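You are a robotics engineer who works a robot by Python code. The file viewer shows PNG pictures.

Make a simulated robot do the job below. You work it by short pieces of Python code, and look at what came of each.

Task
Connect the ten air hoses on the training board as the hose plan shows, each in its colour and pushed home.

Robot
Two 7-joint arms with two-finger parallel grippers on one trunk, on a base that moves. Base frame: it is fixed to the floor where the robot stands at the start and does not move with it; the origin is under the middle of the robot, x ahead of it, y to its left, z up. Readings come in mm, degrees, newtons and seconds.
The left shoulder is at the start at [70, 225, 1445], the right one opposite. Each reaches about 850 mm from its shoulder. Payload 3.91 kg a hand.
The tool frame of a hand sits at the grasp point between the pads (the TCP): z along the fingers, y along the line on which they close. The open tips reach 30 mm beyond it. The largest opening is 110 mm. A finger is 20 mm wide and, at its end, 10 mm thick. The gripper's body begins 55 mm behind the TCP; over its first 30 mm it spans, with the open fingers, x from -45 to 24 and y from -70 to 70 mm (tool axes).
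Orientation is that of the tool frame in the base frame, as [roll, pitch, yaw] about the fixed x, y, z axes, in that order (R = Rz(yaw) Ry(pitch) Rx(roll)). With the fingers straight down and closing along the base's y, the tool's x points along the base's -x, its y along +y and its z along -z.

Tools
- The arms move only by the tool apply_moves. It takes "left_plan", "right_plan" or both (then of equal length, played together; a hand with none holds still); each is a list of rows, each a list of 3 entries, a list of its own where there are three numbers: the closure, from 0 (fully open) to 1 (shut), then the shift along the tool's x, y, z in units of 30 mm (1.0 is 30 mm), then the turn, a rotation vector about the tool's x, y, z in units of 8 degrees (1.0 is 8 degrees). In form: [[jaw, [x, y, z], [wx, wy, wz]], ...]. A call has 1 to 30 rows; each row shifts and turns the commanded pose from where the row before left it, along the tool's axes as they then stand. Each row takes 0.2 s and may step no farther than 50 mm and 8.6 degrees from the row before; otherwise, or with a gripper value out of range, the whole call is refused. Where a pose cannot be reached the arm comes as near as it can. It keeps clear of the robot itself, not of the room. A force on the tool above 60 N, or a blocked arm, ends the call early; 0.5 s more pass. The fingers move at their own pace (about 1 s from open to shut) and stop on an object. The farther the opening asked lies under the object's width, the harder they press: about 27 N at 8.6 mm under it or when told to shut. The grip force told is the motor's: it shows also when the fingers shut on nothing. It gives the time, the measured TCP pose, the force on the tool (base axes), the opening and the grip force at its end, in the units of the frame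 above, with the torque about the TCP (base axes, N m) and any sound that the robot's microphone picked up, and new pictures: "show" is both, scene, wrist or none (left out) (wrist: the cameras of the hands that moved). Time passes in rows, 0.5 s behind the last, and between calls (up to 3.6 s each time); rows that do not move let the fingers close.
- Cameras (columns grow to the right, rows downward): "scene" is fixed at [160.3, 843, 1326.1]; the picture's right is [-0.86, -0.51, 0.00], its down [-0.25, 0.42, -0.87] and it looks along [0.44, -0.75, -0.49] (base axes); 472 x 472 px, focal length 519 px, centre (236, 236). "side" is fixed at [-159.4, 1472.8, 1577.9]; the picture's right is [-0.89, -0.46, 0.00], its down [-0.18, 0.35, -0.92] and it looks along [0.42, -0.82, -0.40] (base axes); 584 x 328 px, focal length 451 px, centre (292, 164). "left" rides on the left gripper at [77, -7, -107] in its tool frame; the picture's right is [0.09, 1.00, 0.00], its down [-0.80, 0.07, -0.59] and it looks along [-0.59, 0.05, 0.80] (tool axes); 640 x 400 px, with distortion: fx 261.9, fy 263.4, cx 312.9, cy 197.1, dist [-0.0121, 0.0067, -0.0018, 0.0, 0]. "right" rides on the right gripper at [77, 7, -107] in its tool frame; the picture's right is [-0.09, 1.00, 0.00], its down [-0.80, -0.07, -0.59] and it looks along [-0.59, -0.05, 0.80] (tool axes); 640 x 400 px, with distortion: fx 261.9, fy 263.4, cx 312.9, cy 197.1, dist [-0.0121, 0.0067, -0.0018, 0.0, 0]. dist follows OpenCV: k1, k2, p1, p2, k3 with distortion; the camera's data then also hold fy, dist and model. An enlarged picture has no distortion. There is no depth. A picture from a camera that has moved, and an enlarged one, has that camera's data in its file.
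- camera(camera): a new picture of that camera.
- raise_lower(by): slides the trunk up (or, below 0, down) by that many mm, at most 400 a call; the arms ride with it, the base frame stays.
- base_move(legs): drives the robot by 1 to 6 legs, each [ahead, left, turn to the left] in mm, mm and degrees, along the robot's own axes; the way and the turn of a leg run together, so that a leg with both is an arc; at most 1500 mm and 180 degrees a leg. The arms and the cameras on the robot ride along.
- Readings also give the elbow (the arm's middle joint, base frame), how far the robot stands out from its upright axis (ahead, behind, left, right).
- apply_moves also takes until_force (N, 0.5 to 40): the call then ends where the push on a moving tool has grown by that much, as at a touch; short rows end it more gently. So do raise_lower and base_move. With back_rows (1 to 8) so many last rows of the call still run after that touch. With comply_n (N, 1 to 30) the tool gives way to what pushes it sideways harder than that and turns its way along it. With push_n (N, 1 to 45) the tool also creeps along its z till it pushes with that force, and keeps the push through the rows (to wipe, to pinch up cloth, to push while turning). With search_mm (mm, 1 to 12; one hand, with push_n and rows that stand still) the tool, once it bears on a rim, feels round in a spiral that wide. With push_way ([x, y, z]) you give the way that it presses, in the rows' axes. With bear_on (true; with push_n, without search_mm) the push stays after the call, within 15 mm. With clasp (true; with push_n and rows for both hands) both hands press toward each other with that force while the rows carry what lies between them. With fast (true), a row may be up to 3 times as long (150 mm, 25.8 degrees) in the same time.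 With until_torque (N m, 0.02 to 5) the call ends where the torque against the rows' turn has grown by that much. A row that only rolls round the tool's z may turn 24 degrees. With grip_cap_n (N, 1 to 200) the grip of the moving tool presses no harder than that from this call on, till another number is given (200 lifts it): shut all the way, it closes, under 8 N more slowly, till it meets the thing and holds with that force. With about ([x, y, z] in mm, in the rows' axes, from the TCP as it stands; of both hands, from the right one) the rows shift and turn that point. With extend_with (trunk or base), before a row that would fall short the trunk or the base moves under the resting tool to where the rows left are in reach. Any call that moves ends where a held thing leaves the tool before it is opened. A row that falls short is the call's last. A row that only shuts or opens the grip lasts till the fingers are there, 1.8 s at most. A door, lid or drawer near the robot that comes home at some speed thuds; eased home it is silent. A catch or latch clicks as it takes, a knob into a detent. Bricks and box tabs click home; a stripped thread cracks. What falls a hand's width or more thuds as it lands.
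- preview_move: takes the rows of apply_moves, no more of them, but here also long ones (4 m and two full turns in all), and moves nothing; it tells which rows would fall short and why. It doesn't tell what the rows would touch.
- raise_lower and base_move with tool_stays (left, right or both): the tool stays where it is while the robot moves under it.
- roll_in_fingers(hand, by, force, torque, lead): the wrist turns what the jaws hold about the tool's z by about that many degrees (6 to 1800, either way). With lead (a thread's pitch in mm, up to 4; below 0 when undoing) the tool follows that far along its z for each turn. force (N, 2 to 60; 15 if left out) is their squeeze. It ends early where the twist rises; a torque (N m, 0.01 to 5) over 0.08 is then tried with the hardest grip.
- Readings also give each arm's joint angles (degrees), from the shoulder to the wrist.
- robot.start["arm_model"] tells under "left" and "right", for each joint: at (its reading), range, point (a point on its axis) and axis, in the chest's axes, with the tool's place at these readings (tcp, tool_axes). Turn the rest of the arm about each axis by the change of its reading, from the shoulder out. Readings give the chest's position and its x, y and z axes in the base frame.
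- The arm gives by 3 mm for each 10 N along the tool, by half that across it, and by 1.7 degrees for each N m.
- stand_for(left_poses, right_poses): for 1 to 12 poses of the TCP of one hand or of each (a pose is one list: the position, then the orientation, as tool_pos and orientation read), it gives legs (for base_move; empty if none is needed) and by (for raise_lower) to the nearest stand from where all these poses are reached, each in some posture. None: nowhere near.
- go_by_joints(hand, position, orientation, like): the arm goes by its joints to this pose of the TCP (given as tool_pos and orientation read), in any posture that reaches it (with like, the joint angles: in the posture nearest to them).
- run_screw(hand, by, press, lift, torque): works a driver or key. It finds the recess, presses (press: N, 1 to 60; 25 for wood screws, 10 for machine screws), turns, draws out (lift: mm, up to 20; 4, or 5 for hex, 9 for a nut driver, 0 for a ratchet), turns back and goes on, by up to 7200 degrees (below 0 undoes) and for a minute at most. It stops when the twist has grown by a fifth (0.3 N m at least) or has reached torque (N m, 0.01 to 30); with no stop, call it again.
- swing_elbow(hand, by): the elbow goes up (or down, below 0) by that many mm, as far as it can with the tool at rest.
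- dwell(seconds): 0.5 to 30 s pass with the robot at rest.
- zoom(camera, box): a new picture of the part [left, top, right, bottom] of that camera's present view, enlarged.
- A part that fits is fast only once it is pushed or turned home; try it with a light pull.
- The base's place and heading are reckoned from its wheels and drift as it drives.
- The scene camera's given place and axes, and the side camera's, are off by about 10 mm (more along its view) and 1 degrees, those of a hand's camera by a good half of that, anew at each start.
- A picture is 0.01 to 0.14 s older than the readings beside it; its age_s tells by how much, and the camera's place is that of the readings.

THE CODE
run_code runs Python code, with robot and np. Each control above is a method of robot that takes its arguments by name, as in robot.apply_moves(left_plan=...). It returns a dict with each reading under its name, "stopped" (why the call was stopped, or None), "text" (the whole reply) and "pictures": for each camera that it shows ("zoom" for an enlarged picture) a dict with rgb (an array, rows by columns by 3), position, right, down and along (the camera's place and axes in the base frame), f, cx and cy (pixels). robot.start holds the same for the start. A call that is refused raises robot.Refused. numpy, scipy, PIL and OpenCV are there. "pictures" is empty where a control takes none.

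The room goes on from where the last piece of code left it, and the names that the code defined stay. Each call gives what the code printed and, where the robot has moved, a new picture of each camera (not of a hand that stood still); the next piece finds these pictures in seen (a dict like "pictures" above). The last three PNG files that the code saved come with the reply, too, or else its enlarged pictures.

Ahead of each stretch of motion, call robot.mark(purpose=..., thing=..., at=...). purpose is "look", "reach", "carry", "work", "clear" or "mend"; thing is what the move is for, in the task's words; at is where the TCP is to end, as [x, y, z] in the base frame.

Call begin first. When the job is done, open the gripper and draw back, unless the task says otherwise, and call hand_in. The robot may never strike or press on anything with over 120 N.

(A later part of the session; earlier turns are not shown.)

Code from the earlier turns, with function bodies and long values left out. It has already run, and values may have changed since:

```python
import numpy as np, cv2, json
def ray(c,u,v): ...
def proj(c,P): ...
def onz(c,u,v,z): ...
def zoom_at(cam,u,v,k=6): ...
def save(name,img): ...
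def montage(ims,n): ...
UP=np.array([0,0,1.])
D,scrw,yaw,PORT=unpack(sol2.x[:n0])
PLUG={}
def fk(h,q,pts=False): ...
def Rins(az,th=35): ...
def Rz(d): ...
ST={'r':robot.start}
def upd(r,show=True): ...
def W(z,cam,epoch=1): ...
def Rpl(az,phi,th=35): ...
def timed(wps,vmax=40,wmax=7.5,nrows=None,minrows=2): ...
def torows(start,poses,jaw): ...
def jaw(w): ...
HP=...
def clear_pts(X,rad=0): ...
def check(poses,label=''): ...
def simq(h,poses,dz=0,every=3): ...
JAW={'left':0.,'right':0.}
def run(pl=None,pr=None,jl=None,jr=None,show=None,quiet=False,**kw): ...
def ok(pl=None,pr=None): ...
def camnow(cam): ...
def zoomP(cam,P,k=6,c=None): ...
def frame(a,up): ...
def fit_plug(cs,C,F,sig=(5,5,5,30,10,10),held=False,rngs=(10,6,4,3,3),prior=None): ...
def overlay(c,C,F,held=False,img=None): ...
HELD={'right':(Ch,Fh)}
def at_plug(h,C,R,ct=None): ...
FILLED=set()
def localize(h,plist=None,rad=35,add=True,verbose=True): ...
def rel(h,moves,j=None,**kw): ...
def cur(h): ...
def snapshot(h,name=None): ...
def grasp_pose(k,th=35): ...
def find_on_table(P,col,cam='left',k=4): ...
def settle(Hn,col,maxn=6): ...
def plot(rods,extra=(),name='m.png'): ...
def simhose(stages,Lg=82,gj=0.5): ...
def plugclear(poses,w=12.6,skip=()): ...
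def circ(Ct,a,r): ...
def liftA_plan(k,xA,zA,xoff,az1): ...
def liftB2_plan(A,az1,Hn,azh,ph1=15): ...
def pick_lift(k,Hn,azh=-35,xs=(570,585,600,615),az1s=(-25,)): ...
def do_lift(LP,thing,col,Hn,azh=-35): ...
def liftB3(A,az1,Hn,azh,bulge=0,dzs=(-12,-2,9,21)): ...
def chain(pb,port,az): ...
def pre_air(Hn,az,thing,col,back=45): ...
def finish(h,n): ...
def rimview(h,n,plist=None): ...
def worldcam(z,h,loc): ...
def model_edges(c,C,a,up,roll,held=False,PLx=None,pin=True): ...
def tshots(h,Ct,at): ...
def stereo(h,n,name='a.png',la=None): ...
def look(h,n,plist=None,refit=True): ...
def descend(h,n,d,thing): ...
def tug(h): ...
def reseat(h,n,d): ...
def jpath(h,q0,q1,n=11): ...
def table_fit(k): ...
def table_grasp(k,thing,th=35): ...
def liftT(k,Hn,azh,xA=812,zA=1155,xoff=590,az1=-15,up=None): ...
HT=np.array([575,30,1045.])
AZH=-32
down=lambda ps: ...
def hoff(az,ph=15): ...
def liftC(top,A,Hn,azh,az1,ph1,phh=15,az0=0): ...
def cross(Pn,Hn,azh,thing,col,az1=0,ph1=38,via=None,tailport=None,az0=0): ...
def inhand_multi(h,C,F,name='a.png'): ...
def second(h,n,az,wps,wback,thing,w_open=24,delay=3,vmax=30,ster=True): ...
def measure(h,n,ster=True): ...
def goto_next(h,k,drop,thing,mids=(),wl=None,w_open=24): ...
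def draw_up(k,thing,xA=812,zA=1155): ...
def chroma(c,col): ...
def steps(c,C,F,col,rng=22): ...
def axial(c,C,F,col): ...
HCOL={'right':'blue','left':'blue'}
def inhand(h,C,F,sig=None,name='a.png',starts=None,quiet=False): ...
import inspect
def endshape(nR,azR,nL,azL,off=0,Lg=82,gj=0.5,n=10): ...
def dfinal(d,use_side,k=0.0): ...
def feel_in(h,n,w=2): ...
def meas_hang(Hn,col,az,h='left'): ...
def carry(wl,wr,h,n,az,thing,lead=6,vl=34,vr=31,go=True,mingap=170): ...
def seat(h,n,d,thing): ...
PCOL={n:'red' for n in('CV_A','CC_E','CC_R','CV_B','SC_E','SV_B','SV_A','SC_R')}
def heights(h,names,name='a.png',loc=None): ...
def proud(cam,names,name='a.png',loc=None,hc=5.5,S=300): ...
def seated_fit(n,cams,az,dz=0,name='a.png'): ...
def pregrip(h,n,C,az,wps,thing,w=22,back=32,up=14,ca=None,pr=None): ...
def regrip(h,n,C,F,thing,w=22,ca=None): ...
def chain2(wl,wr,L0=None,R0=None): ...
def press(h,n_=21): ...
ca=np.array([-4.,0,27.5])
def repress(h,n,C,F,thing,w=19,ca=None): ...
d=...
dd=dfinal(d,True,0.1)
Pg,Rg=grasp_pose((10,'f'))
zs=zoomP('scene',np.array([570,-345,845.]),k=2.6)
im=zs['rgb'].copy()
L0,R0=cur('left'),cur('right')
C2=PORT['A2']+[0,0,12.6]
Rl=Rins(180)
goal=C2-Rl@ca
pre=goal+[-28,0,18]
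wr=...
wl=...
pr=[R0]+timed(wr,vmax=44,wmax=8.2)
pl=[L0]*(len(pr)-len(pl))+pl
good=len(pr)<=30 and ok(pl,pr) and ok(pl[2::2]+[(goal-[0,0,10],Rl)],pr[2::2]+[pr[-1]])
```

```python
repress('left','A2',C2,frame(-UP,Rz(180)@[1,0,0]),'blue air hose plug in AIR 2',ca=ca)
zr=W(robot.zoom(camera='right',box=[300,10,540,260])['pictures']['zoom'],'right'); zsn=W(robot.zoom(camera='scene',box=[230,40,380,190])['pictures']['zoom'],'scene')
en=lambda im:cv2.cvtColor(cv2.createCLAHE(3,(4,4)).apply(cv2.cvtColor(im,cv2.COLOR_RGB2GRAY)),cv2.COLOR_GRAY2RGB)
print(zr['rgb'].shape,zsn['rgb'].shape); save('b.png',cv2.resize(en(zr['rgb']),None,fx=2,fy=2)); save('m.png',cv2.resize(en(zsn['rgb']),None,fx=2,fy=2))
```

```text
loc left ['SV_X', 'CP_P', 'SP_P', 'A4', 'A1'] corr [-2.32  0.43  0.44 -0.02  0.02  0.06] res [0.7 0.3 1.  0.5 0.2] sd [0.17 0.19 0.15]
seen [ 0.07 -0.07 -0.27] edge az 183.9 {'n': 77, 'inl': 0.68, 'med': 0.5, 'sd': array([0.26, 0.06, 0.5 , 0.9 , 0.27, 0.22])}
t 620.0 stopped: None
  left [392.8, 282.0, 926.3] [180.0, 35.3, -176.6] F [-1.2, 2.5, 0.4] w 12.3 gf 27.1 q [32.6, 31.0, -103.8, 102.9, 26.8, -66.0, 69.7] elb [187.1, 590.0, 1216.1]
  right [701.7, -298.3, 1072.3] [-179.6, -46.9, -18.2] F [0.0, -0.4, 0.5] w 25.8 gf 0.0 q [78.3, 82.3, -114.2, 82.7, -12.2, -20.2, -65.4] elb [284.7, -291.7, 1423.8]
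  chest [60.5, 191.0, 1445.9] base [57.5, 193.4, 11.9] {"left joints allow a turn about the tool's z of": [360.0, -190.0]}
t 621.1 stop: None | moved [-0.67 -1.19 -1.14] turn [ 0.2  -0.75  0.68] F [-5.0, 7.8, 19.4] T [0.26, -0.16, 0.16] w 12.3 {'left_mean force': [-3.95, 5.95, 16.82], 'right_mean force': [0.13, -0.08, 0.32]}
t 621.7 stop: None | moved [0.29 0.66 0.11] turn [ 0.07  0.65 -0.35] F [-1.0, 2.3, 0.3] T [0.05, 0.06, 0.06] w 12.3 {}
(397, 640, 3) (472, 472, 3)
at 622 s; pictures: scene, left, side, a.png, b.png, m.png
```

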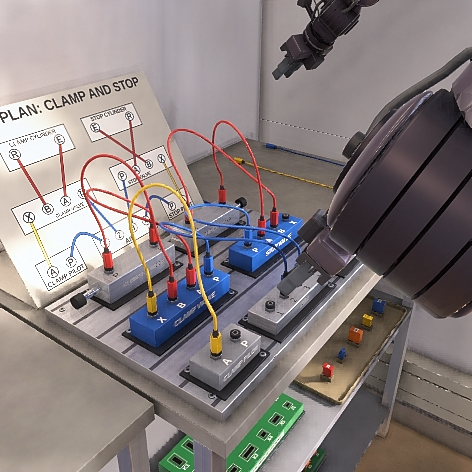

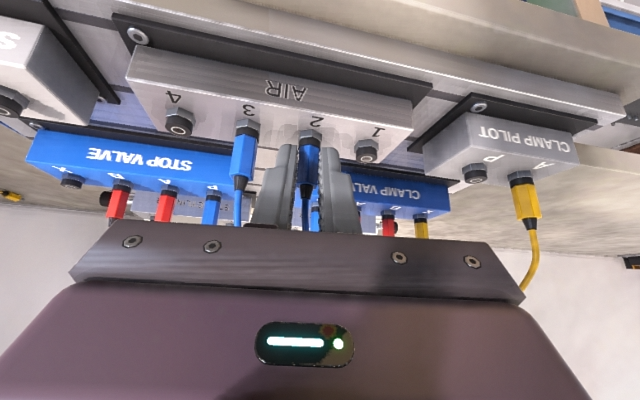

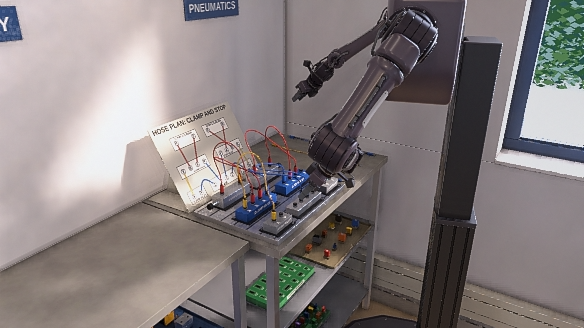

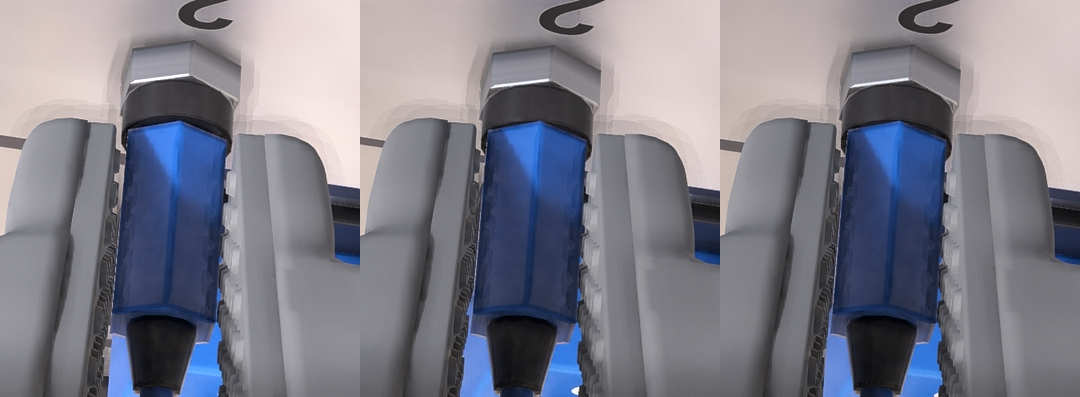

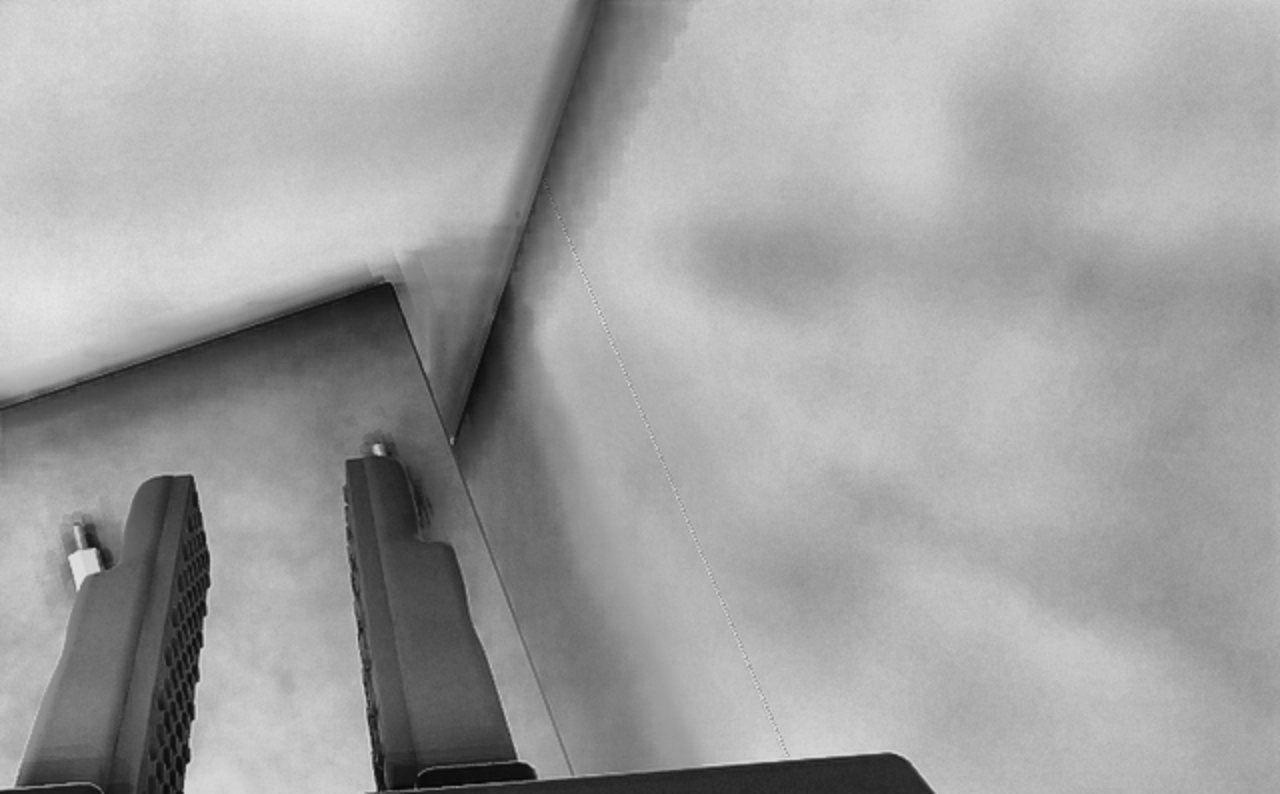

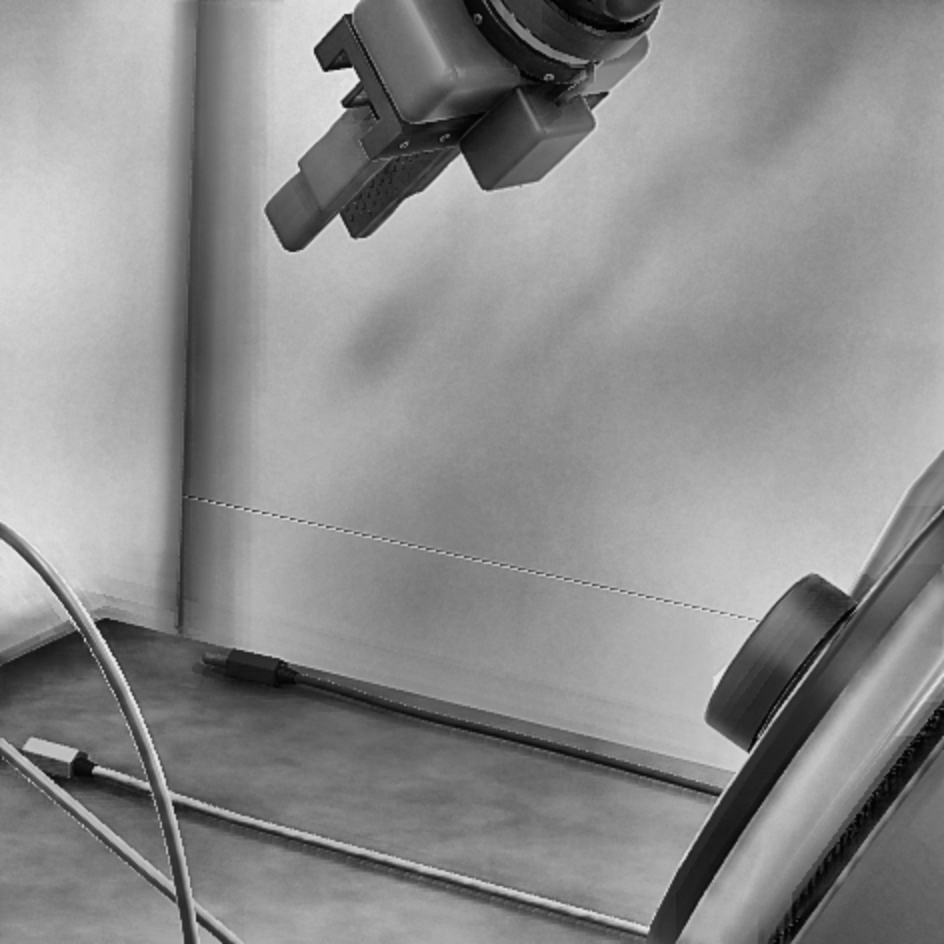

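```python
def tri2(c1,u1,c2,u2):
    o1,d1=ray(c1,*u1); o2,d2=ray(c2,*u2); t=np.linalg.lstsq(np.c_[d1,-d2],o2-o1,rcond=None)[0]; return (o1+d1*t[0]+o2+d2*t[1])/2,np.linalg.norm(o1+d1*t[0]-o2-d2*t[1])
Pc,e=tri2(zr,(272.3,91),zsn,(92,248)); print(Pc,e)
print(onz(zr,394.3,377.3,Pc[2]),onz(zsn,377.3,310,Pc[2]),'formula',[-393-(x-274)*0.084 for x in(Pc[0],600)])
print('table corner',onz(zr,195,141,839),onz(zr,286,387,839),onz(zsn,52,309,839))
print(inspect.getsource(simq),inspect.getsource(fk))
```

```text
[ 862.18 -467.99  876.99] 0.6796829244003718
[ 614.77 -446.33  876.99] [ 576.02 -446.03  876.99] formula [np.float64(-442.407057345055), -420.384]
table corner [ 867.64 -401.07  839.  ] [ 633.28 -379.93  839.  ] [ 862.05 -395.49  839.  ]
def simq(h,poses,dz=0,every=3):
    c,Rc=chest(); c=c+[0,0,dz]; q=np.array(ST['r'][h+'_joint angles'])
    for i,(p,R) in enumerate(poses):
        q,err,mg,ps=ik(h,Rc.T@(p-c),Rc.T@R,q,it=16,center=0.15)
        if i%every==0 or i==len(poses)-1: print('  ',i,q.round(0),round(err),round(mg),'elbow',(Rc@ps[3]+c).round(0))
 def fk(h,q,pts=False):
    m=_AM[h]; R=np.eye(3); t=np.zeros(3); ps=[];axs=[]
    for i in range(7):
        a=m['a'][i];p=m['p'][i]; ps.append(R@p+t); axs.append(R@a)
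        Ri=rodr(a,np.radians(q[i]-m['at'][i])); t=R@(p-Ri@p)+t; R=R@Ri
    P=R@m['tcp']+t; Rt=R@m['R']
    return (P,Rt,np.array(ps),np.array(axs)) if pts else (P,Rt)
at 622 s; pictures: none, as the robot has not moved
```

```python
L0=cur('left'); wl=[L0,(L0[0]-L0[1][:,2]*45,L0[1]),(np.array([375,288,1050.]),Rins(170,32)),(np.array([440,290,1085.]),Rins(158,26)),(np.array([525,272,1070.]),Rins(150,20))]
pl=[L0]+timed(wl,vmax=28); check(pl); print(plugclear(pl[2:],19))
R=Rins(150,20); CE=PORT['SC_E']+[0,0,12.6]; caE=np.array([-2.,0,26.]); goal=CE-R@caE; check([(goal,R)]); print(goal)
if ok(pl=pl+timed([pl[-1],(goal+[-45,30,22],R),(goal-[0,0,10],R)],vmax=40)):
    robot.mark(purpose='mend',thing='red air hose plug in stop cylinder E, not fully home',at=list(goal)); run(pl=pl,jl=jaw(19),show='both')
```

```text
14 rows; clearance {'table': (56, 0), 'board': (40, 0), 'blocks': (14, 0), 'plan': (263, 13), 'wallR': (607, 2), 'wallB': (358, 13)}
(np.float64(13.8), 'A2', 0)
 1 rows; clearance {'table': (72, 0), 'board': (56, 0), 'blocks': (17, 0), 'plan': (105, 0), 'wallR': (562, 0), 'wallB': (250, 0)}
[627.84 205.61 942.56]
t 626.2 stopped: None
  left [527.0, 271.9, 1072.1] [-179.7, 20.1, 149.8] F [0.4, 0.8, 0.4] w 18.5 gf 0.0 q [58.0, 22.5, -73.6, 94.3, -72.6, -36.1, 104.4] elb [299.8, 572.4, 1295.6]
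  right [701.1, -298.9, 1072.2] [-179.4, -47.0, -18.3] F [0.2, -0.6, 0.5] w 25.8 gf 0.1 q [78.3, 82.6, -114.2, 83.1, -12.2, -20.4, -65.5] elb [283.2, -292.8, 1426.4]
  chest [61.7, 190.9, 1446.0] base [57.5, 193.4, 11.9] {"left joints allow a turn about the tool's z of": [320.0, -80.0]}
at 626 s; pictures: scene, left, side
```

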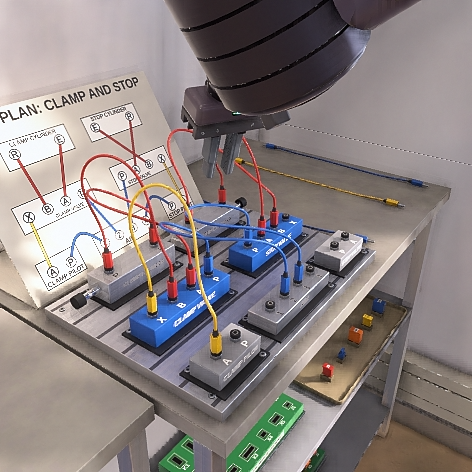

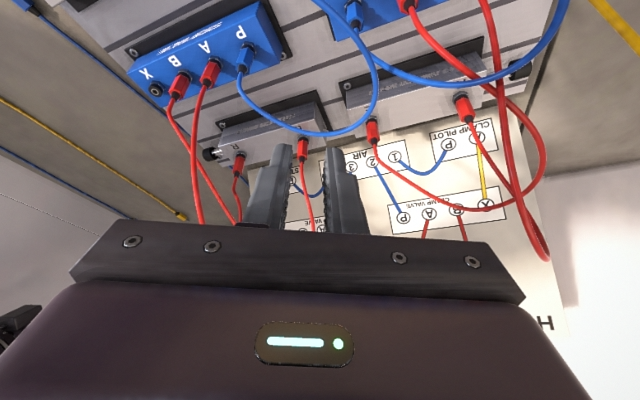

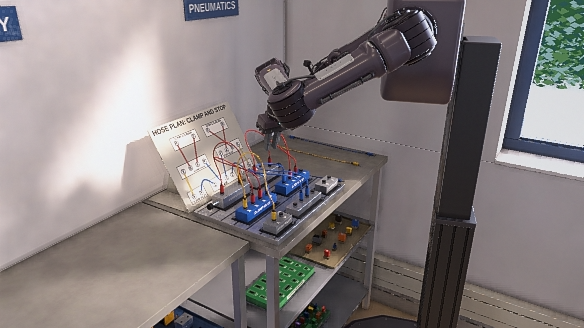

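```python
def views3(hands=('left',)):
    cs=[W(robot.zoom(camera='scene',box=[50,100,320,370])['pictures']['zoom'],'scene'),W(robot.zoom(camera='side',box=[195,110,345,215])['pictures']['zoom'],'side')]
    for h in hands: c=camnow(h); c['hand']=h; cs.append(c)
    return cs
def carve(cs,col,box=((370,700),(40,520),(940,1110)),st=2.5):
    g=np.stack(np.meshgrid(*[np.arange(a,b,st) for a,b in box],indexing='ij'),-1).reshape(-1,3); keep=np.ones(len(g),bool); unk=np.zeros(len(g),bool)
    for c in cs:
        m=(chroma(c,col)>(45 if col!='yellow' else 40)).astype(np.uint8); m=cv2.dilate(m,np.ones((3,3),np.uint8)); H_,W_=m.shape; idx=np.flatnonzero(keep)
        u=np.round(proj(c,g[idx])).astype(int); ins=(u[:,0]>=0)&(u[:,0]<W_)&(u[:,1]>=0)&(u[:,1]<H_)&((g[idx]-c['position'])@c['along']>30)
        if c.get('hand'): ins&=~((u[:,1]>228)&(u[:,0]>60)&(u[:,0]<540))
        hit=np.zeros(len(idx),bool); hit[ins]=m[u[ins,1],u[ins,0]]>0
        if c.get('hand'): unk[idx[~ins]]=True; hit|=~ins
        keep[idx[~hit]]=False
    return g[keep&~unk],g[keep&unk]
def plot3(clouds,poses=(),name='m.png',unk=True):
    im=np.full((640,1400,3),255,np.uint8); k=1.35
    top=lambda X:np.c_[(530-np.atleast_2d(X)[:,1])*k,(740-np.atleast_2d(X)[:,0])*k].astype(np.int32)
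    fr=lambda X:np.c_[710+(530-np.atleast_2d(X)[:,1])*k,(1270-np.atleast_2d(X)[:,2])*k].astype(np.int32)
    cc={'red':(220,0,0),'blue':(0,60,230),'yellow':(220,170,0)}
    for col,(A,B) in clouds.items():
        for X,c_ in(((B,tuple(int(200+v*0.2) for v in cc[col])),) if unk else ())+((A,cc[col]),):
            for f in(top,fr):
                for p in f(X) if len(X) else []: cv2.circle(im,tuple(p.tolist()),1,c_,-1)
    for n,P in PORT.items():
        for f in(top,fr): cv2.circle(im,tuple(f(P)[0].tolist()),8,(0,0,0),-1 if n in FILLED else 1)
        cv2.putText(im,n,tuple((top(P)[0]+[-16,22]).tolist()),0,0.4,(0,0,0),1)
    for i,(p,R) in enumerate(poses):
        for lo,hi in(([-10,-22,-55],[10,22,30]),([-24,-62,-105],[24,62,-55]),([-45,-22,-95],[0,22,-55]),([67,-20,-134],[101,20,-100]),([-35,-35,-220],[35,35,-105])):
            X=p+np.array([[a,b,c] for a in(lo[0],hi[0]) for b in(lo[1],hi[1]) for c in(lo[2],hi[2])])@R.T
            for f in(top,fr): cv2.polylines(im,[cv2.convexHull(f(X))],True,[(0,150,0),(150,0,150),(0,150,150)][i%3],1,cv2.LINE_AA)
    for z in(900,950,1000,1050,1100): cv2.putText(im,str(z),(712,int((1270-z)*k)),0,0.4,(0,0,0),1)
    save(name,im)
cs=views3(); CL={col:carve(cs,col) for col in('red','blue','yellow')}; print({k:(len(a),len(b)) for k,(a,b) in CL.items()})
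plot3(CL,[(goal,R)])
```

```text
code173:9: RuntimeWarning: invalid value encountered in cast
  u=np.round(proj(c,g[idx])).astype(int); ins=(u[:,0]>=0)&(u[:,0]<W_)&(u[:,1]>=0)&(u[:,1]<H_)&((g[idx]-c['position'])@c['along']>30)
{'red': (13867, 29747), 'blue': (2888, 59535), 'yellow': (8489, 20011)}
at 626 s; pictures: m.png
```

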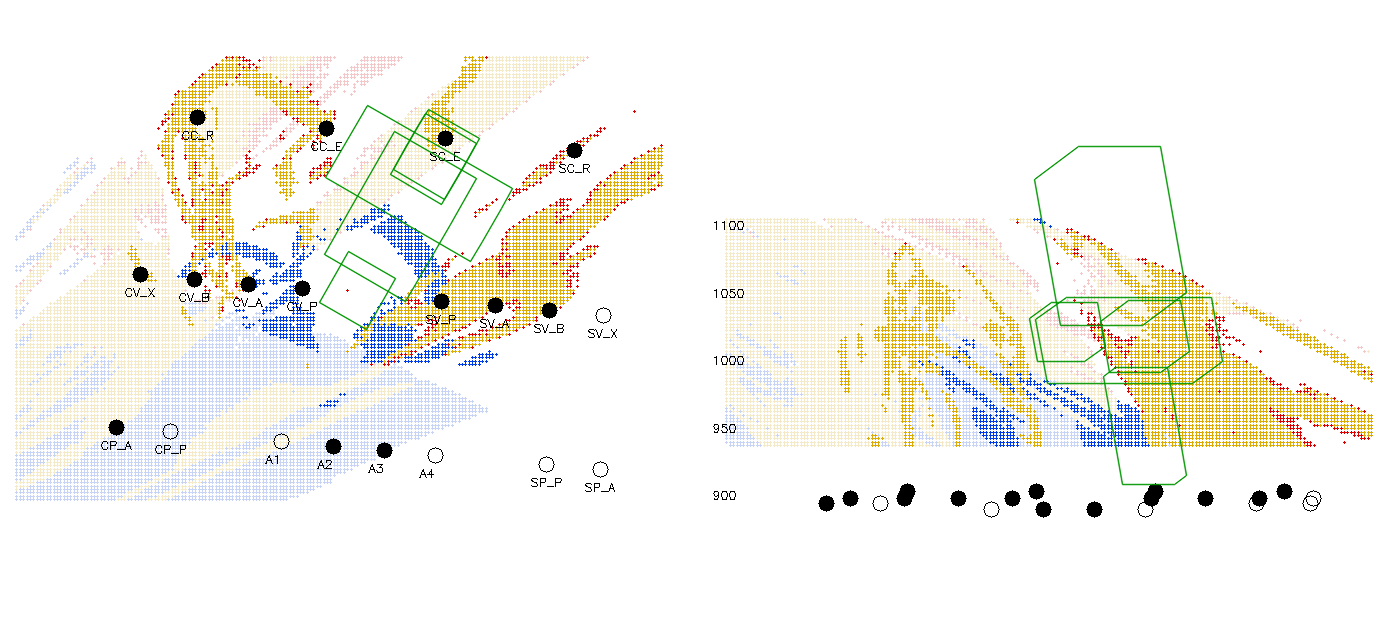

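```python
L0=cur('left'); pre=goal+Rz(150)@[24,0,24]
pl=timed([L0,(np.array([572,242,1028.]),R),(pre,R)],vmax=22); check(pl); print(plugclear(pl+[(goal,R)],19,skip=('SC_E',)))
if ok(pl=pl): run(pl=pl,jl=jaw(19),show='both')
```

```text
9 rows; clearance {'table': (96, 8), 'board': (80, 8), 'blocks': (42, 8), 'plan': (136, 8), 'wallR': (572, 8), 'wallB': (272, 8)}
(np.float64(50.2), 'CC_E', 9)
t 628.8 stopped: None
  left [606.2, 216.7, 967.4] [179.9, 20.2, 150.0] F [-0.4, 0.0, -0.5] w 18.5 gf 0.1 q [57.0, 2.5, -82.5, 56.0, -50.8, -29.9, 83.4] elb [327.1, 471.1, 1283.2]
  right [701.4, -299.1, 1071.9] [-179.6, -46.9, -18.4] F [0.6, 0.5, -0.2] w 25.8 gf 0.0 q [78.3, 82.6, -114.3, 83.1, -12.1, -20.4, -65.5] elb [283.2, -292.8, 1426.4]
  chest [62.1, 190.0, 1445.9] base [57.5, 193.4, 11.9] {"left joints allow a turn about the tool's z of": [310.0, -150.0]}
at 629 s; pictures: scene, left, side
```

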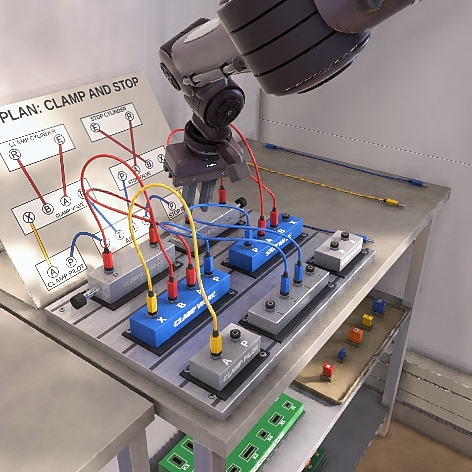

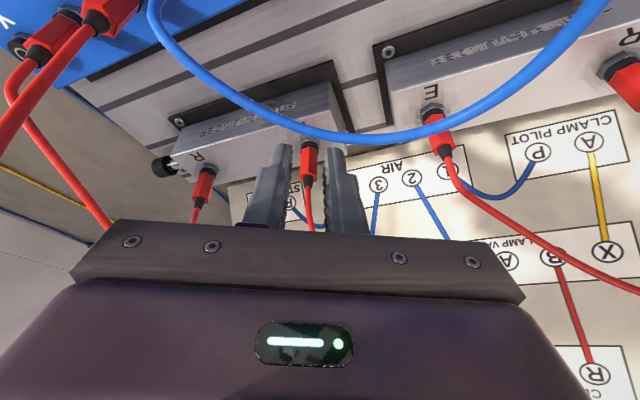

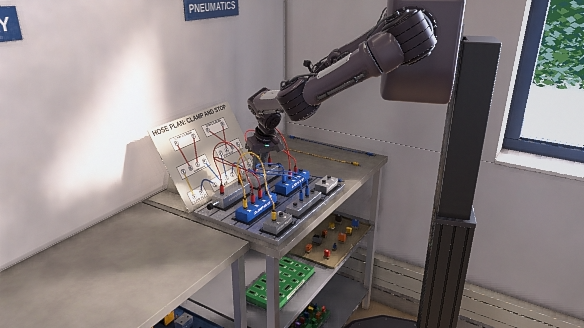

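```python
def regrip(h,n,C,F,thing,w=22,ca=None,th=35):
    ca=np.array([-4.,0,25.]) if ca is None else ca
    try: loc=localize(h,add=False,verbose=False)
    except Exception as e: p_,R_=cur(h); loc=(p_+[-1.3,0,-0.3],R_,[])
    c=worldcam(zoom_at(h,*proj(camnow(h),C),k=6),h,loc); c['seat']=True
    C2,F2,info=fit_plug([c],C,F,sig=(1.5,3,0.9,6,0.3,0.3),rngs=(14,10,6,4,3)); print('seen',C2-C,'edge az %.1f'%(np.degrees(np.arctan2(F2[1,2],F2[0,2]))%360),info); save('b.png',overlay(c,C2,F2))
    if info['inl']<0.5: return
    az=np.degrees(np.arctan2(F2[1,2],F2[0,2])); R=Rins(az,th); goal=C2-R@ca; st=(loc[0],loc[1])
    p=timed([st,(goal,R)],vmax=13); p=p+[p[-1]]; rows=torows(st,p,[jaw(w)]*(len(p)-1)+[1.0]); JAW[h]=1.0
    robot.mark(purpose='mend',thing=thing,at=list(goal)); upd(robot.apply_moves(**{h+'_plan':rows}),True)
    HCOL[h]=PCOL[n]; Fh=R.T@frame(-UP,F2[:,2]); HELD[h]=(ca,Fh); save('a.png',snapshot(h)); return True
def repress(h,n,C,F,thing,w=19,ca=None,th=35):
    if not regrip(h,n,C,F,thing,w=w,ca=ca,th=th): print('not seen'); return
    wd=ST['r'][h+'_gripper_width']; a=snapshot(h)
    if not 11.8<wd<13.4 or np.linalg.norm(ST['r'][h+'_force'])>9: print('grip odd'); return
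    robot.mark(purpose='work',thing=thing,at=list(cur(h)[0]-[0,0,1])); r=rel(h,[[0,0,0]]*4,push_n=20,push_way=[0,0,-1]); b=snapshot(h)
    F0=r[h+'_force'][2]; r=rel(h,[[0,0,F0/2.5/2]]*2); save('a.png',montage([a,b,snapshot(h)],3)); return True
repress('left','SC_E',CE,frame(-UP,Rz(150)@[1,0,0]),'red air hose plug in stop cylinder E',ca=caE,th=20)
```

```text
loc left ['SV_X'] corr [-1.36  0.07 -0.08  0.01  0.03 -0.07] res [0.] sd [0.55 1.01 0.86]
seen [-0.36  0.49  0.92] edge az 154.4 {'n': 72, 'inl': 0.81, 'med': 0.3, 'sd': array([0.49, 0.05, 0.54, 0.63, 0.25, 0.2 ])}
t 631.1 stopped: None
  left [629.2, 204.3, 942.5] [-179.7, 19.8, 154.5] F [-0.5, -2.2, 0.6] w 12.5 gf 26.7 q [56.4, -6.4, -82.4, 39.6, -46.3, -27.1, 80.2] elb [332.0, 428.6, 1282.5]
  right [701.2, -299.2, 1071.9] [-179.6, -46.9, -18.4] F [-0.3, 0.9, -0.6] w 25.8 gf 0.0 q [78.3, 82.6, -114.2, 83.2, -12.1, -20.5, -65.5] elb [283.2, -292.8, 1426.4]
  chest [62.0, 189.5, 1445.9] base [57.5, 193.4, 11.9] {"left joints allow a turn about the tool's z of": [310.0, -140.0]}
t 632.0 stop: None | moved [ 0.82  1.58 -1.17] turn [-0.11 -0.45 -0.02] F [-4.9, 1.2, 21.7] T [-0.01, 0.06, -0.03] w 12.5 {'left_mean force': [-3.51, 1.14, 13.75], 'right_mean force': [-0.07, 0.14, 0.13]}
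t 632.7 stop: None | moved [-0.44 -0.21  0.71] turn [0.09 0.29 0.11] F [-0.8, -2.6, 1.3] T [-0.1, -0.02, 0.01] w 12.5 {}
at 633 s; pictures: scene, left, side, b.png, a.png
```

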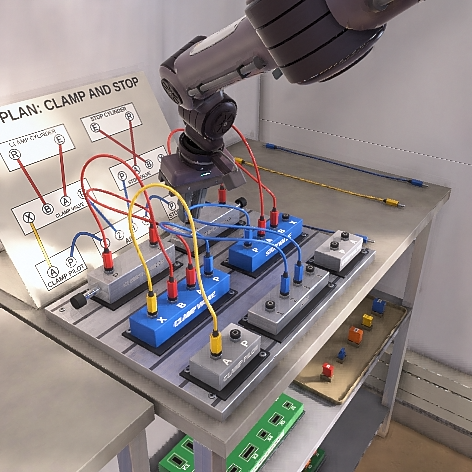

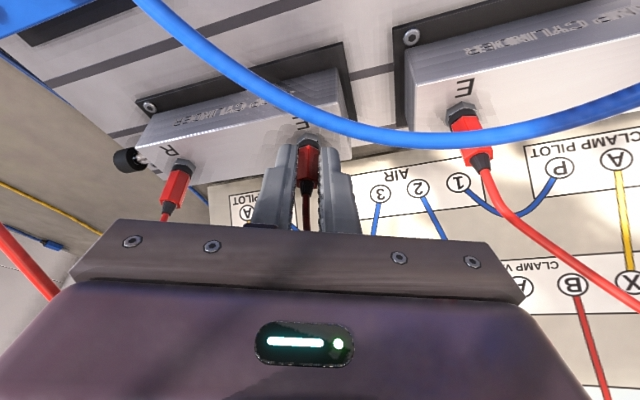

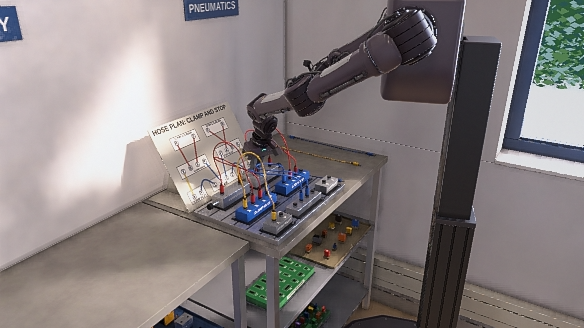

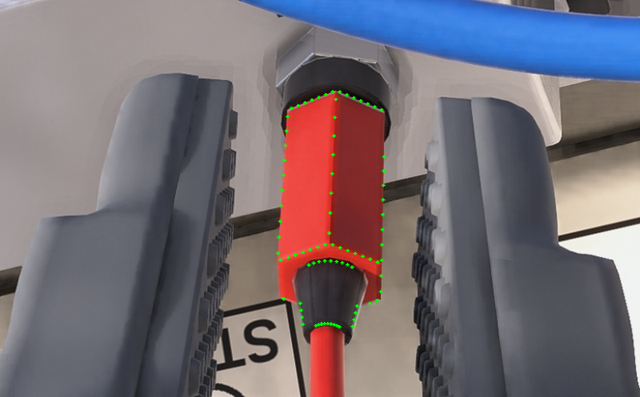

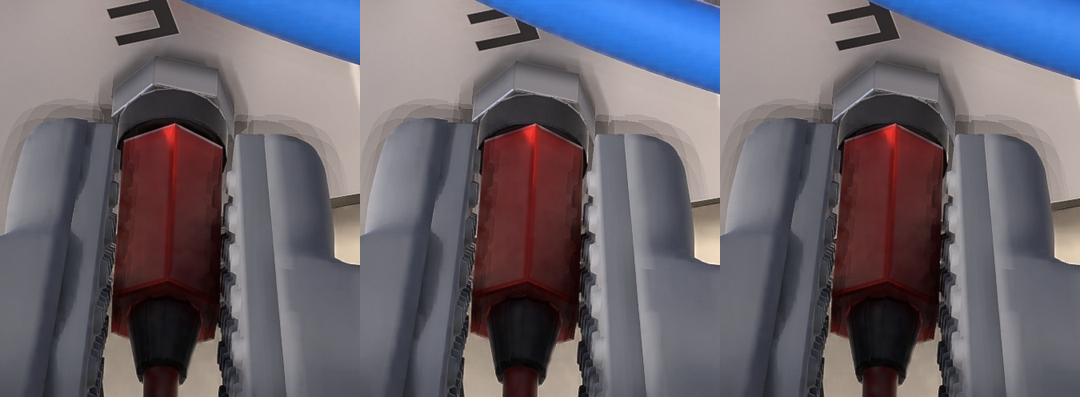

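```python
src=inspect.getsource(clear_pts).replace('X[:,1]+393','X[:,1]+416'); exec(src)
L0,R0=cur('left'),cur('right'); drop=150; dz=np.array([0,0,drop]); Pg,Rg=grasp_pose((10,'f')); pre=(Pg+[-22,0,50]+dz,Rg)
wl=[L0,(np.array([606,217,970.]),Rins(152,20)),(np.array([570,243,1032.]),Rins(150,20)),(np.array([495,245,1140.]),Rins(151,27)),(np.array([425,215,1090.])+dz,Rins(152))]
pl=timed(wl,vmax=28); pr=timed([R0,pre],vmax=20); pl=[L0]+pl; pr=[R0]*(len(pl)-len(pr))+pr
check(pl,'L'); check(pr,'R')
print(robot.preview_move(right_plan=torows(R0,[pre,(Pg+dz,Rg)],.5))['text'][:200]); simq('right',[(pre[0]-dz,Rg),(Pg,Rg)],dz=-drop,every=1)
if ok(pl,pr):
    robot.mark(purpose='reach',thing='third blue air hose',at=list(Pg)); N=len(pl); run(pl,pr,jl=[jaw(20)]*7+[jaw(40)]*(N-7),jr=jaw(26))
    if not ST['r']['stopped']: upd(robot.raise_lower(by=-float(drop))); Cf,Ff=table_fit((10,'f'))
o1=proud('scene',['SC_E','CV_B','CV_X','CP_A','A2','CC_R','CC_E','SV_B'],'a.png')
```

```text
L 17 rows; clearance {'table': (71, 0), 'board': (55, 0), 'blocks': (16, 0), 'plan': (105, 0), 'wallR': (584, 16), 'wallB': (252, 0)}
R 17 rows; clearance {'table': (203, 16), 'board': (326, 0), 'blocks': (348, 10), 'plan': (304, 0), 'wallR': (33, 16), 'wallB': (115, 16)}
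every row is in reach
   0 [  67.   77. -113.   62.    8.    2.  -73.] 0 34 elbow [ 305. -283. 1254.]
   1 [  56.   64. -109.   43.   13.    6.  -67.] 0 38 elbow [ 341. -249. 1207.]
t 637.7 stopped: None
  left [423.5, 213.9, 1238.2] [179.7, 34.7, 151.7] F [-0.6, -0.4, 0.2] w 39.6 gf 0.1 q [100.3, 19.7, -93.0, 131.0, -72.6, -25.6, 159.7] elb [337.9, 563.2, 1495.7]
  right [730.9, -357.2, 1068.2] [179.8, -55.1, -4.0] F [0.0, 0.7, 0.4] w 25.8 gf 0.0 q [71.3, 77.7, -118.0, 63.2, 8.7, 1.8, -72.7] elb [301.4, -282.0, 1410.6]
  chest [61.3, 191.1, 1443.6] base [57.5, 193.4, 11.9] {"left joints allow a turn about the tool's z of": [350.0, -10.0], "right joints allow a turn about the tool's z of": [260.0, -110.0]}
t 640.0 stopped: None
  left [424.8, 213.5, 1089.8] [179.7, 34.8, 151.7] F [-0.2, -0.6, 0.0] w 39.6 gf 0.1 q [99.9, 19.8, -93.2, 131.1, -72.5, -26.1, 159.5] elb [342.0, 565.4, 1348.2]
  right [730.8, -358.3, 918.2] [179.8, -55.1, -4.0] F [-0.1, 0.4, 0.0] w 25.8 gf 0.1 q [70.3, 77.3, -117.6, 62.5, 9.1, 1.9, -72.4] elb [302.7, -279.1, 1261.8]
  chest [60.8, 190.5, 1297.7] base [57.5, 193.4, 11.9] {}
(10, 'f') was [ 771.27 -359.18  845.3 ] -4.2 now [ 768.93 -362.29  845.3 ] -2.2 rms 0.87
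edge fit [ 768.86 -362.24  845.47] [ 1.   -0.04 -0.  ] {'n': 102, 'inl': 0.75, 'med': 0.51, 'sd': array([0.32, 0.06, 0.78, 0.88, 0.37, 0.19])} [np.float64(845.5), np.float64(845.6), np.float64(845.3)]
SC_E  boot-collar 37.19 body-collar 5.02  (zt 31.92 zm -0.24 zb -5.27 y0 1.1 q 95 53 56)
CV_B  boot-collar 37.27 body-collar 5.35  (zt 32.05 zm 0.13 zb -5.22 y0 -0.0 q 118 98 50)
CV_X  boot-collar 36.83 body-collar 5.27  (zt 31.64 zm 0.08 zb -5.19 y0 -0.2 q 144 135 45)
CP_A  boot-collar 36.70 body-collar 5.13  (zt 31.59 zm 0.02 zb -5.11 y0 -0.2 q 156 135 51)
A2    boot-collar 37.53 body-collar 5.54  (zt 32.30 zm 0.32 zb -5.23 y0 -0.0 q 80 82 59)
CC_R  boot-collar 37.50 body-collar 5.47  (zt 32.31 zm 0.28 zb -5.18 y0 -0.1 q 115 100 62)
CC_E  boot-collar 36.39 body-collar 5.25  (zt 31.41 zm 0.26 zb -4.99 y0 1.4 q 24 108 59)
SV_B  boot-collar 36.95 body-collar 5.17  (zt 31.70 zm -0.09 zb -5.25 y0 -0.3 q 124 88 58)
at 640 s; pictures: scene, right, left, side, b.png, a.png
```

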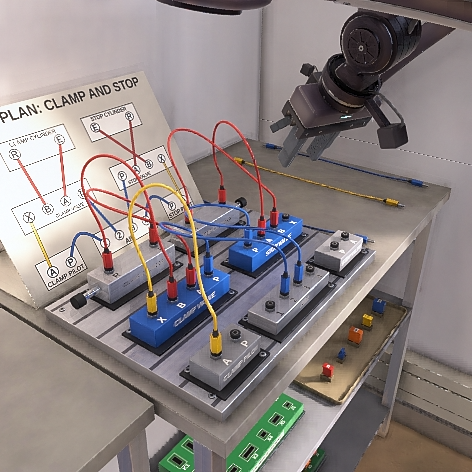

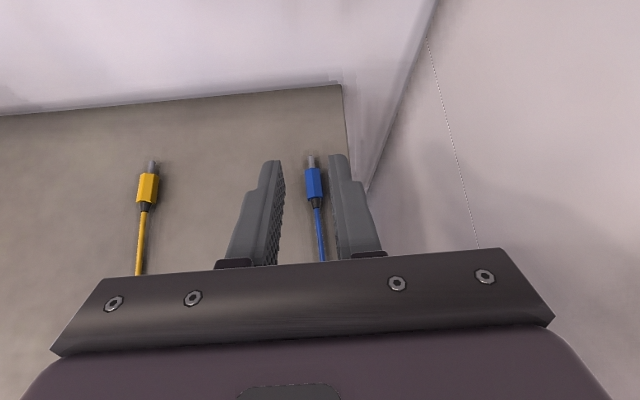

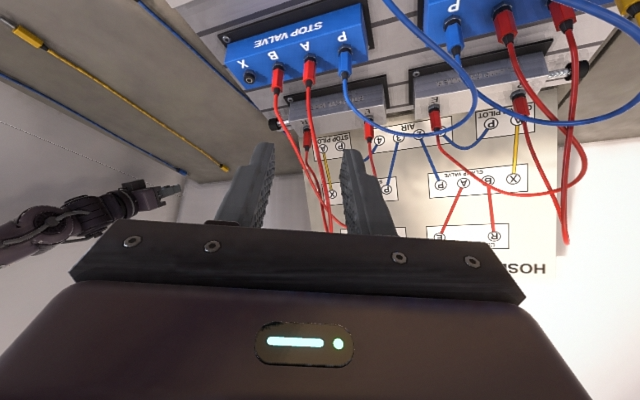

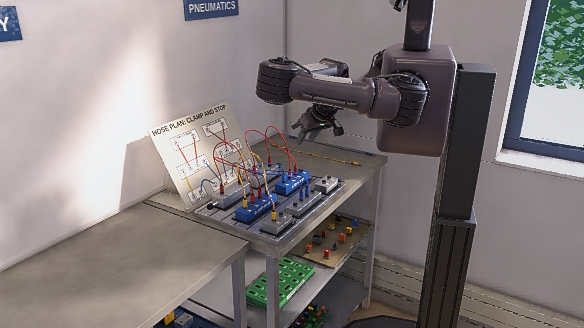

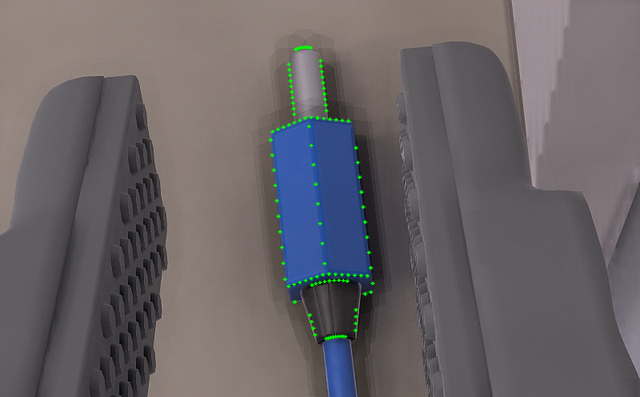

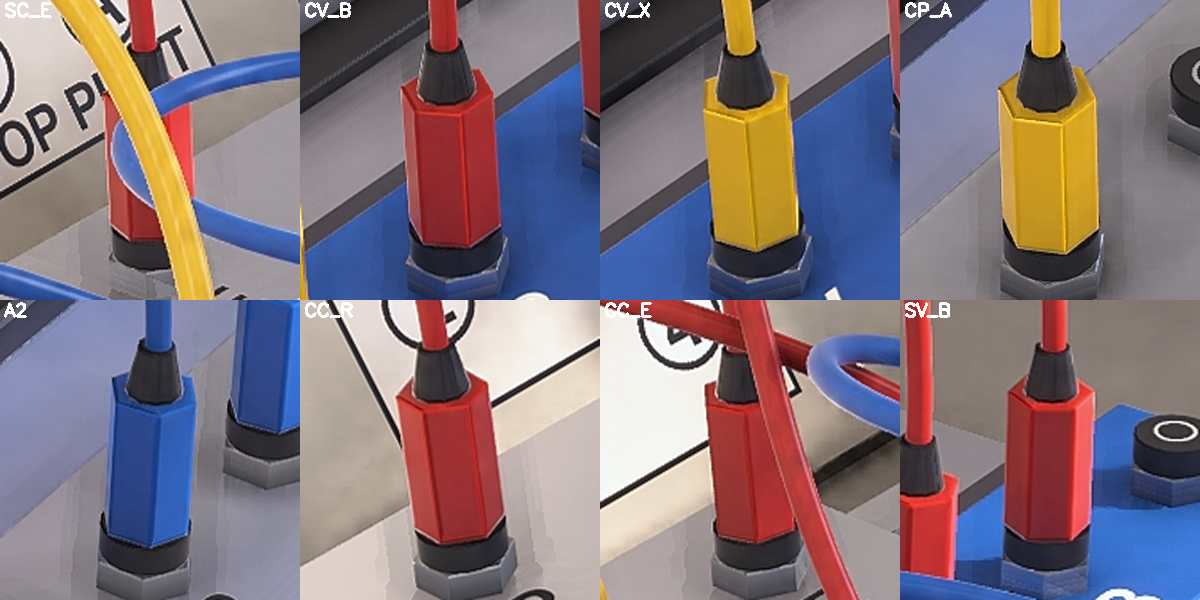

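```python
HCOL.update(right='blue',left='blue')
table_grasp((10,'f'),'third blue air hose')
```

```text
(10, 'f') was [ 768.86 -362.24  845.47] -2.2 now [ 768.91 -362.31  845.3 ] -2.2 rms 0.88
edge fit [ 768.94 -362.23  845.26] [ 1.   -0.04 -0.  ] {'n': 106, 'inl': 0.75, 'med': 0.56, 'sd': array([0.32, 0.07, 0.78, 0.85, 0.37, 0.19])} [np.float64(845.3), np.float64(845.3), np.float64(845.3)]
height 845.0434042972881 845.3782127932373
 7 rows; clearance {'table': (2, 6), 'board': (316, 0), 'blocks': (366, 0), 'plan': (335, 0), 'wallR': (28, 6), 'wallB': (94, 6)}
t 642.3 stopped: None
  left [424.8, 213.5, 1089.3] [179.7, 34.8, 151.7] F [-0.7, 0.3, 0.1] w 39.6 gf 0.0 q [99.8, 19.7, -93.2, 131.0, -72.5, -26.2, 159.4] elb [342.0, 565.4, 1348.2]
  right [751.8, -361.3, 866.1] [-179.8, -55.1, -2.4] F [-0.4, -0.3, 3.3] w 12.8 gf 26.8 q [57.0, 63.3, -115.4, 40.8, 17.4, 8.6, -63.6] elb [339.9, -239.5, 1206.3]
  chest [60.7, 190.9, 1297.7] base [57.5, 193.4, 11.9] {"right joints allow a turn about the tool's z of": [360.0, -130.0]}
right in hand [-6.82 -0.03 26.62] angle 35.0 side -1.3 tip [ 8.07 -0.64 47.92] contrast [72, 27] corner h -4.5
world [ 769.23 -362.08  845.02] corner h -4.5 a 0.9
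at 642 s; pictures: scene, right, side, b.png, a.png
```

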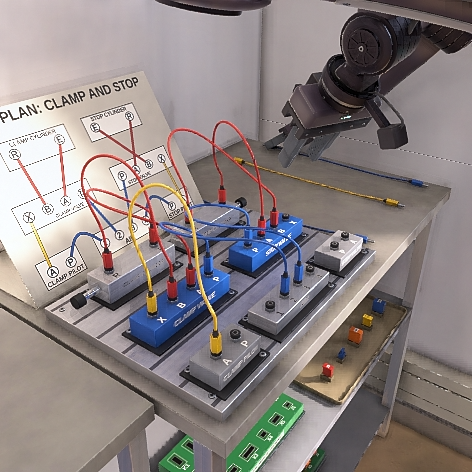

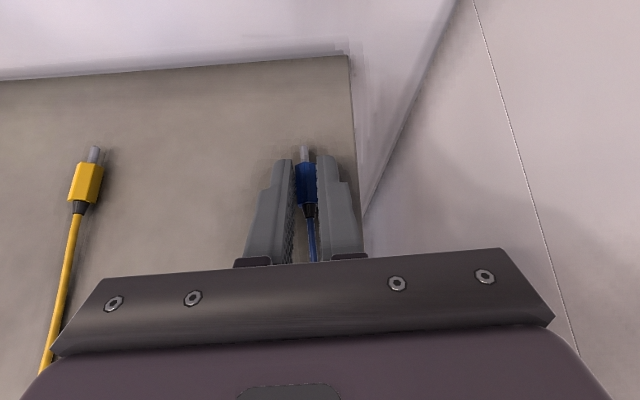

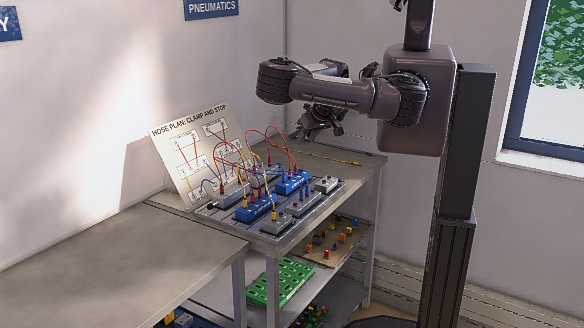

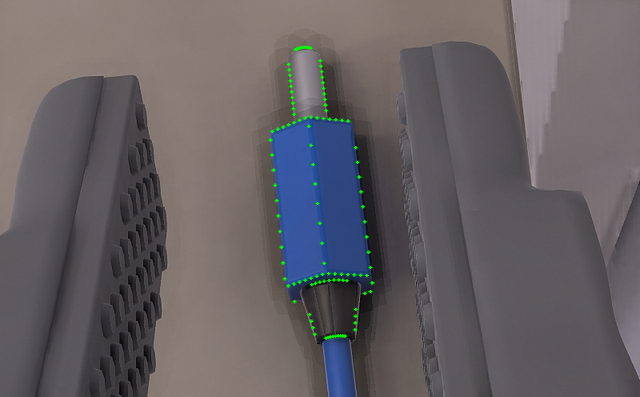

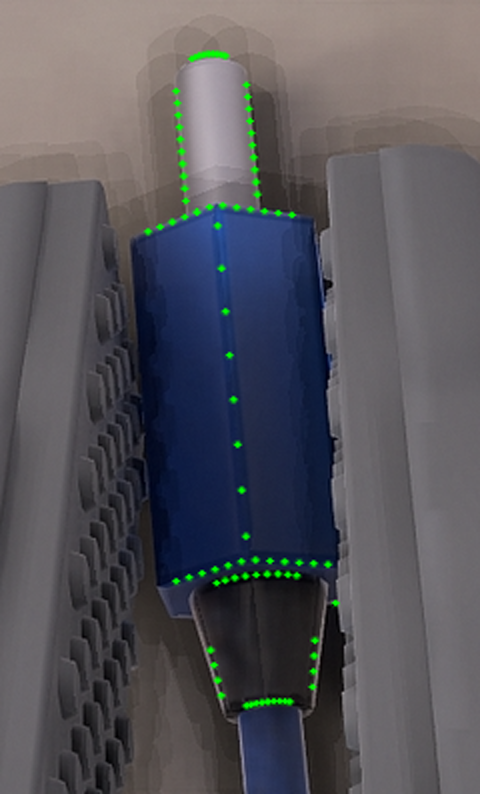

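```python
st=cur('right'); C=st[0]+st[1]@HELD['right'][0]; up=ST['r']['trunk travel left (down, up)'][1]-2; print(up)
a1=timed([st,at_plug('right',np.r_[C[:2]+[1,2],880],st[1]),at_plug('right',[795,-318,1155-up],Rpl(-5,3))],vmax=36); check(a1)
if ok(pr=a1):
    robot.mark(purpose='carry',thing='third blue air hose',at=list(at_plug('right',HT+hoff(AZH),Rpl(AZH,15))[0])); run(pr=a1,quiet=True)
    if not ST['r']['stopped']: upd(robot.raise_lower(by=float(up))); Pn=find_on_table(np.array([610,-330,850.]),'blue',k=4)
```

```text
147.0
 7 rows; clearance {'table': (15, 0), 'board': (316, 0), 'blocks': (358, 6), 'plan': (294, 6), 'wallR': (29, 0), 'wallB': (72, 6)}
t 646.5 stopped: None
  left [424.6, 213.5, 1233.7] [179.7, 34.8, 151.7] F [0.8, -0.4, -0.2] w 39.6 gf 0.0 q [100.0, 19.7, -93.0, 131.0, -72.7, -25.9, 159.6] elb [338.9, 565.7, 1490.7]
  right [778.7, -316.4, 1176.0] [179.6, -51.7, -4.4] F [0.2, 1.2, 0.1] w 12.7 gf 26.8 q [91.7, 80.5, -112.3, 71.4, -19.3, -2.6, -79.7] elb [296.7, -287.3, 1436.3]
  chest [61.1, 190.3, 1442.7] base [57.5, 193.4, 11.9] {}
plug at [ 615.93 -322.08  848.  ]
at 647 s; pictures: scene, right, left, side, a.png
```

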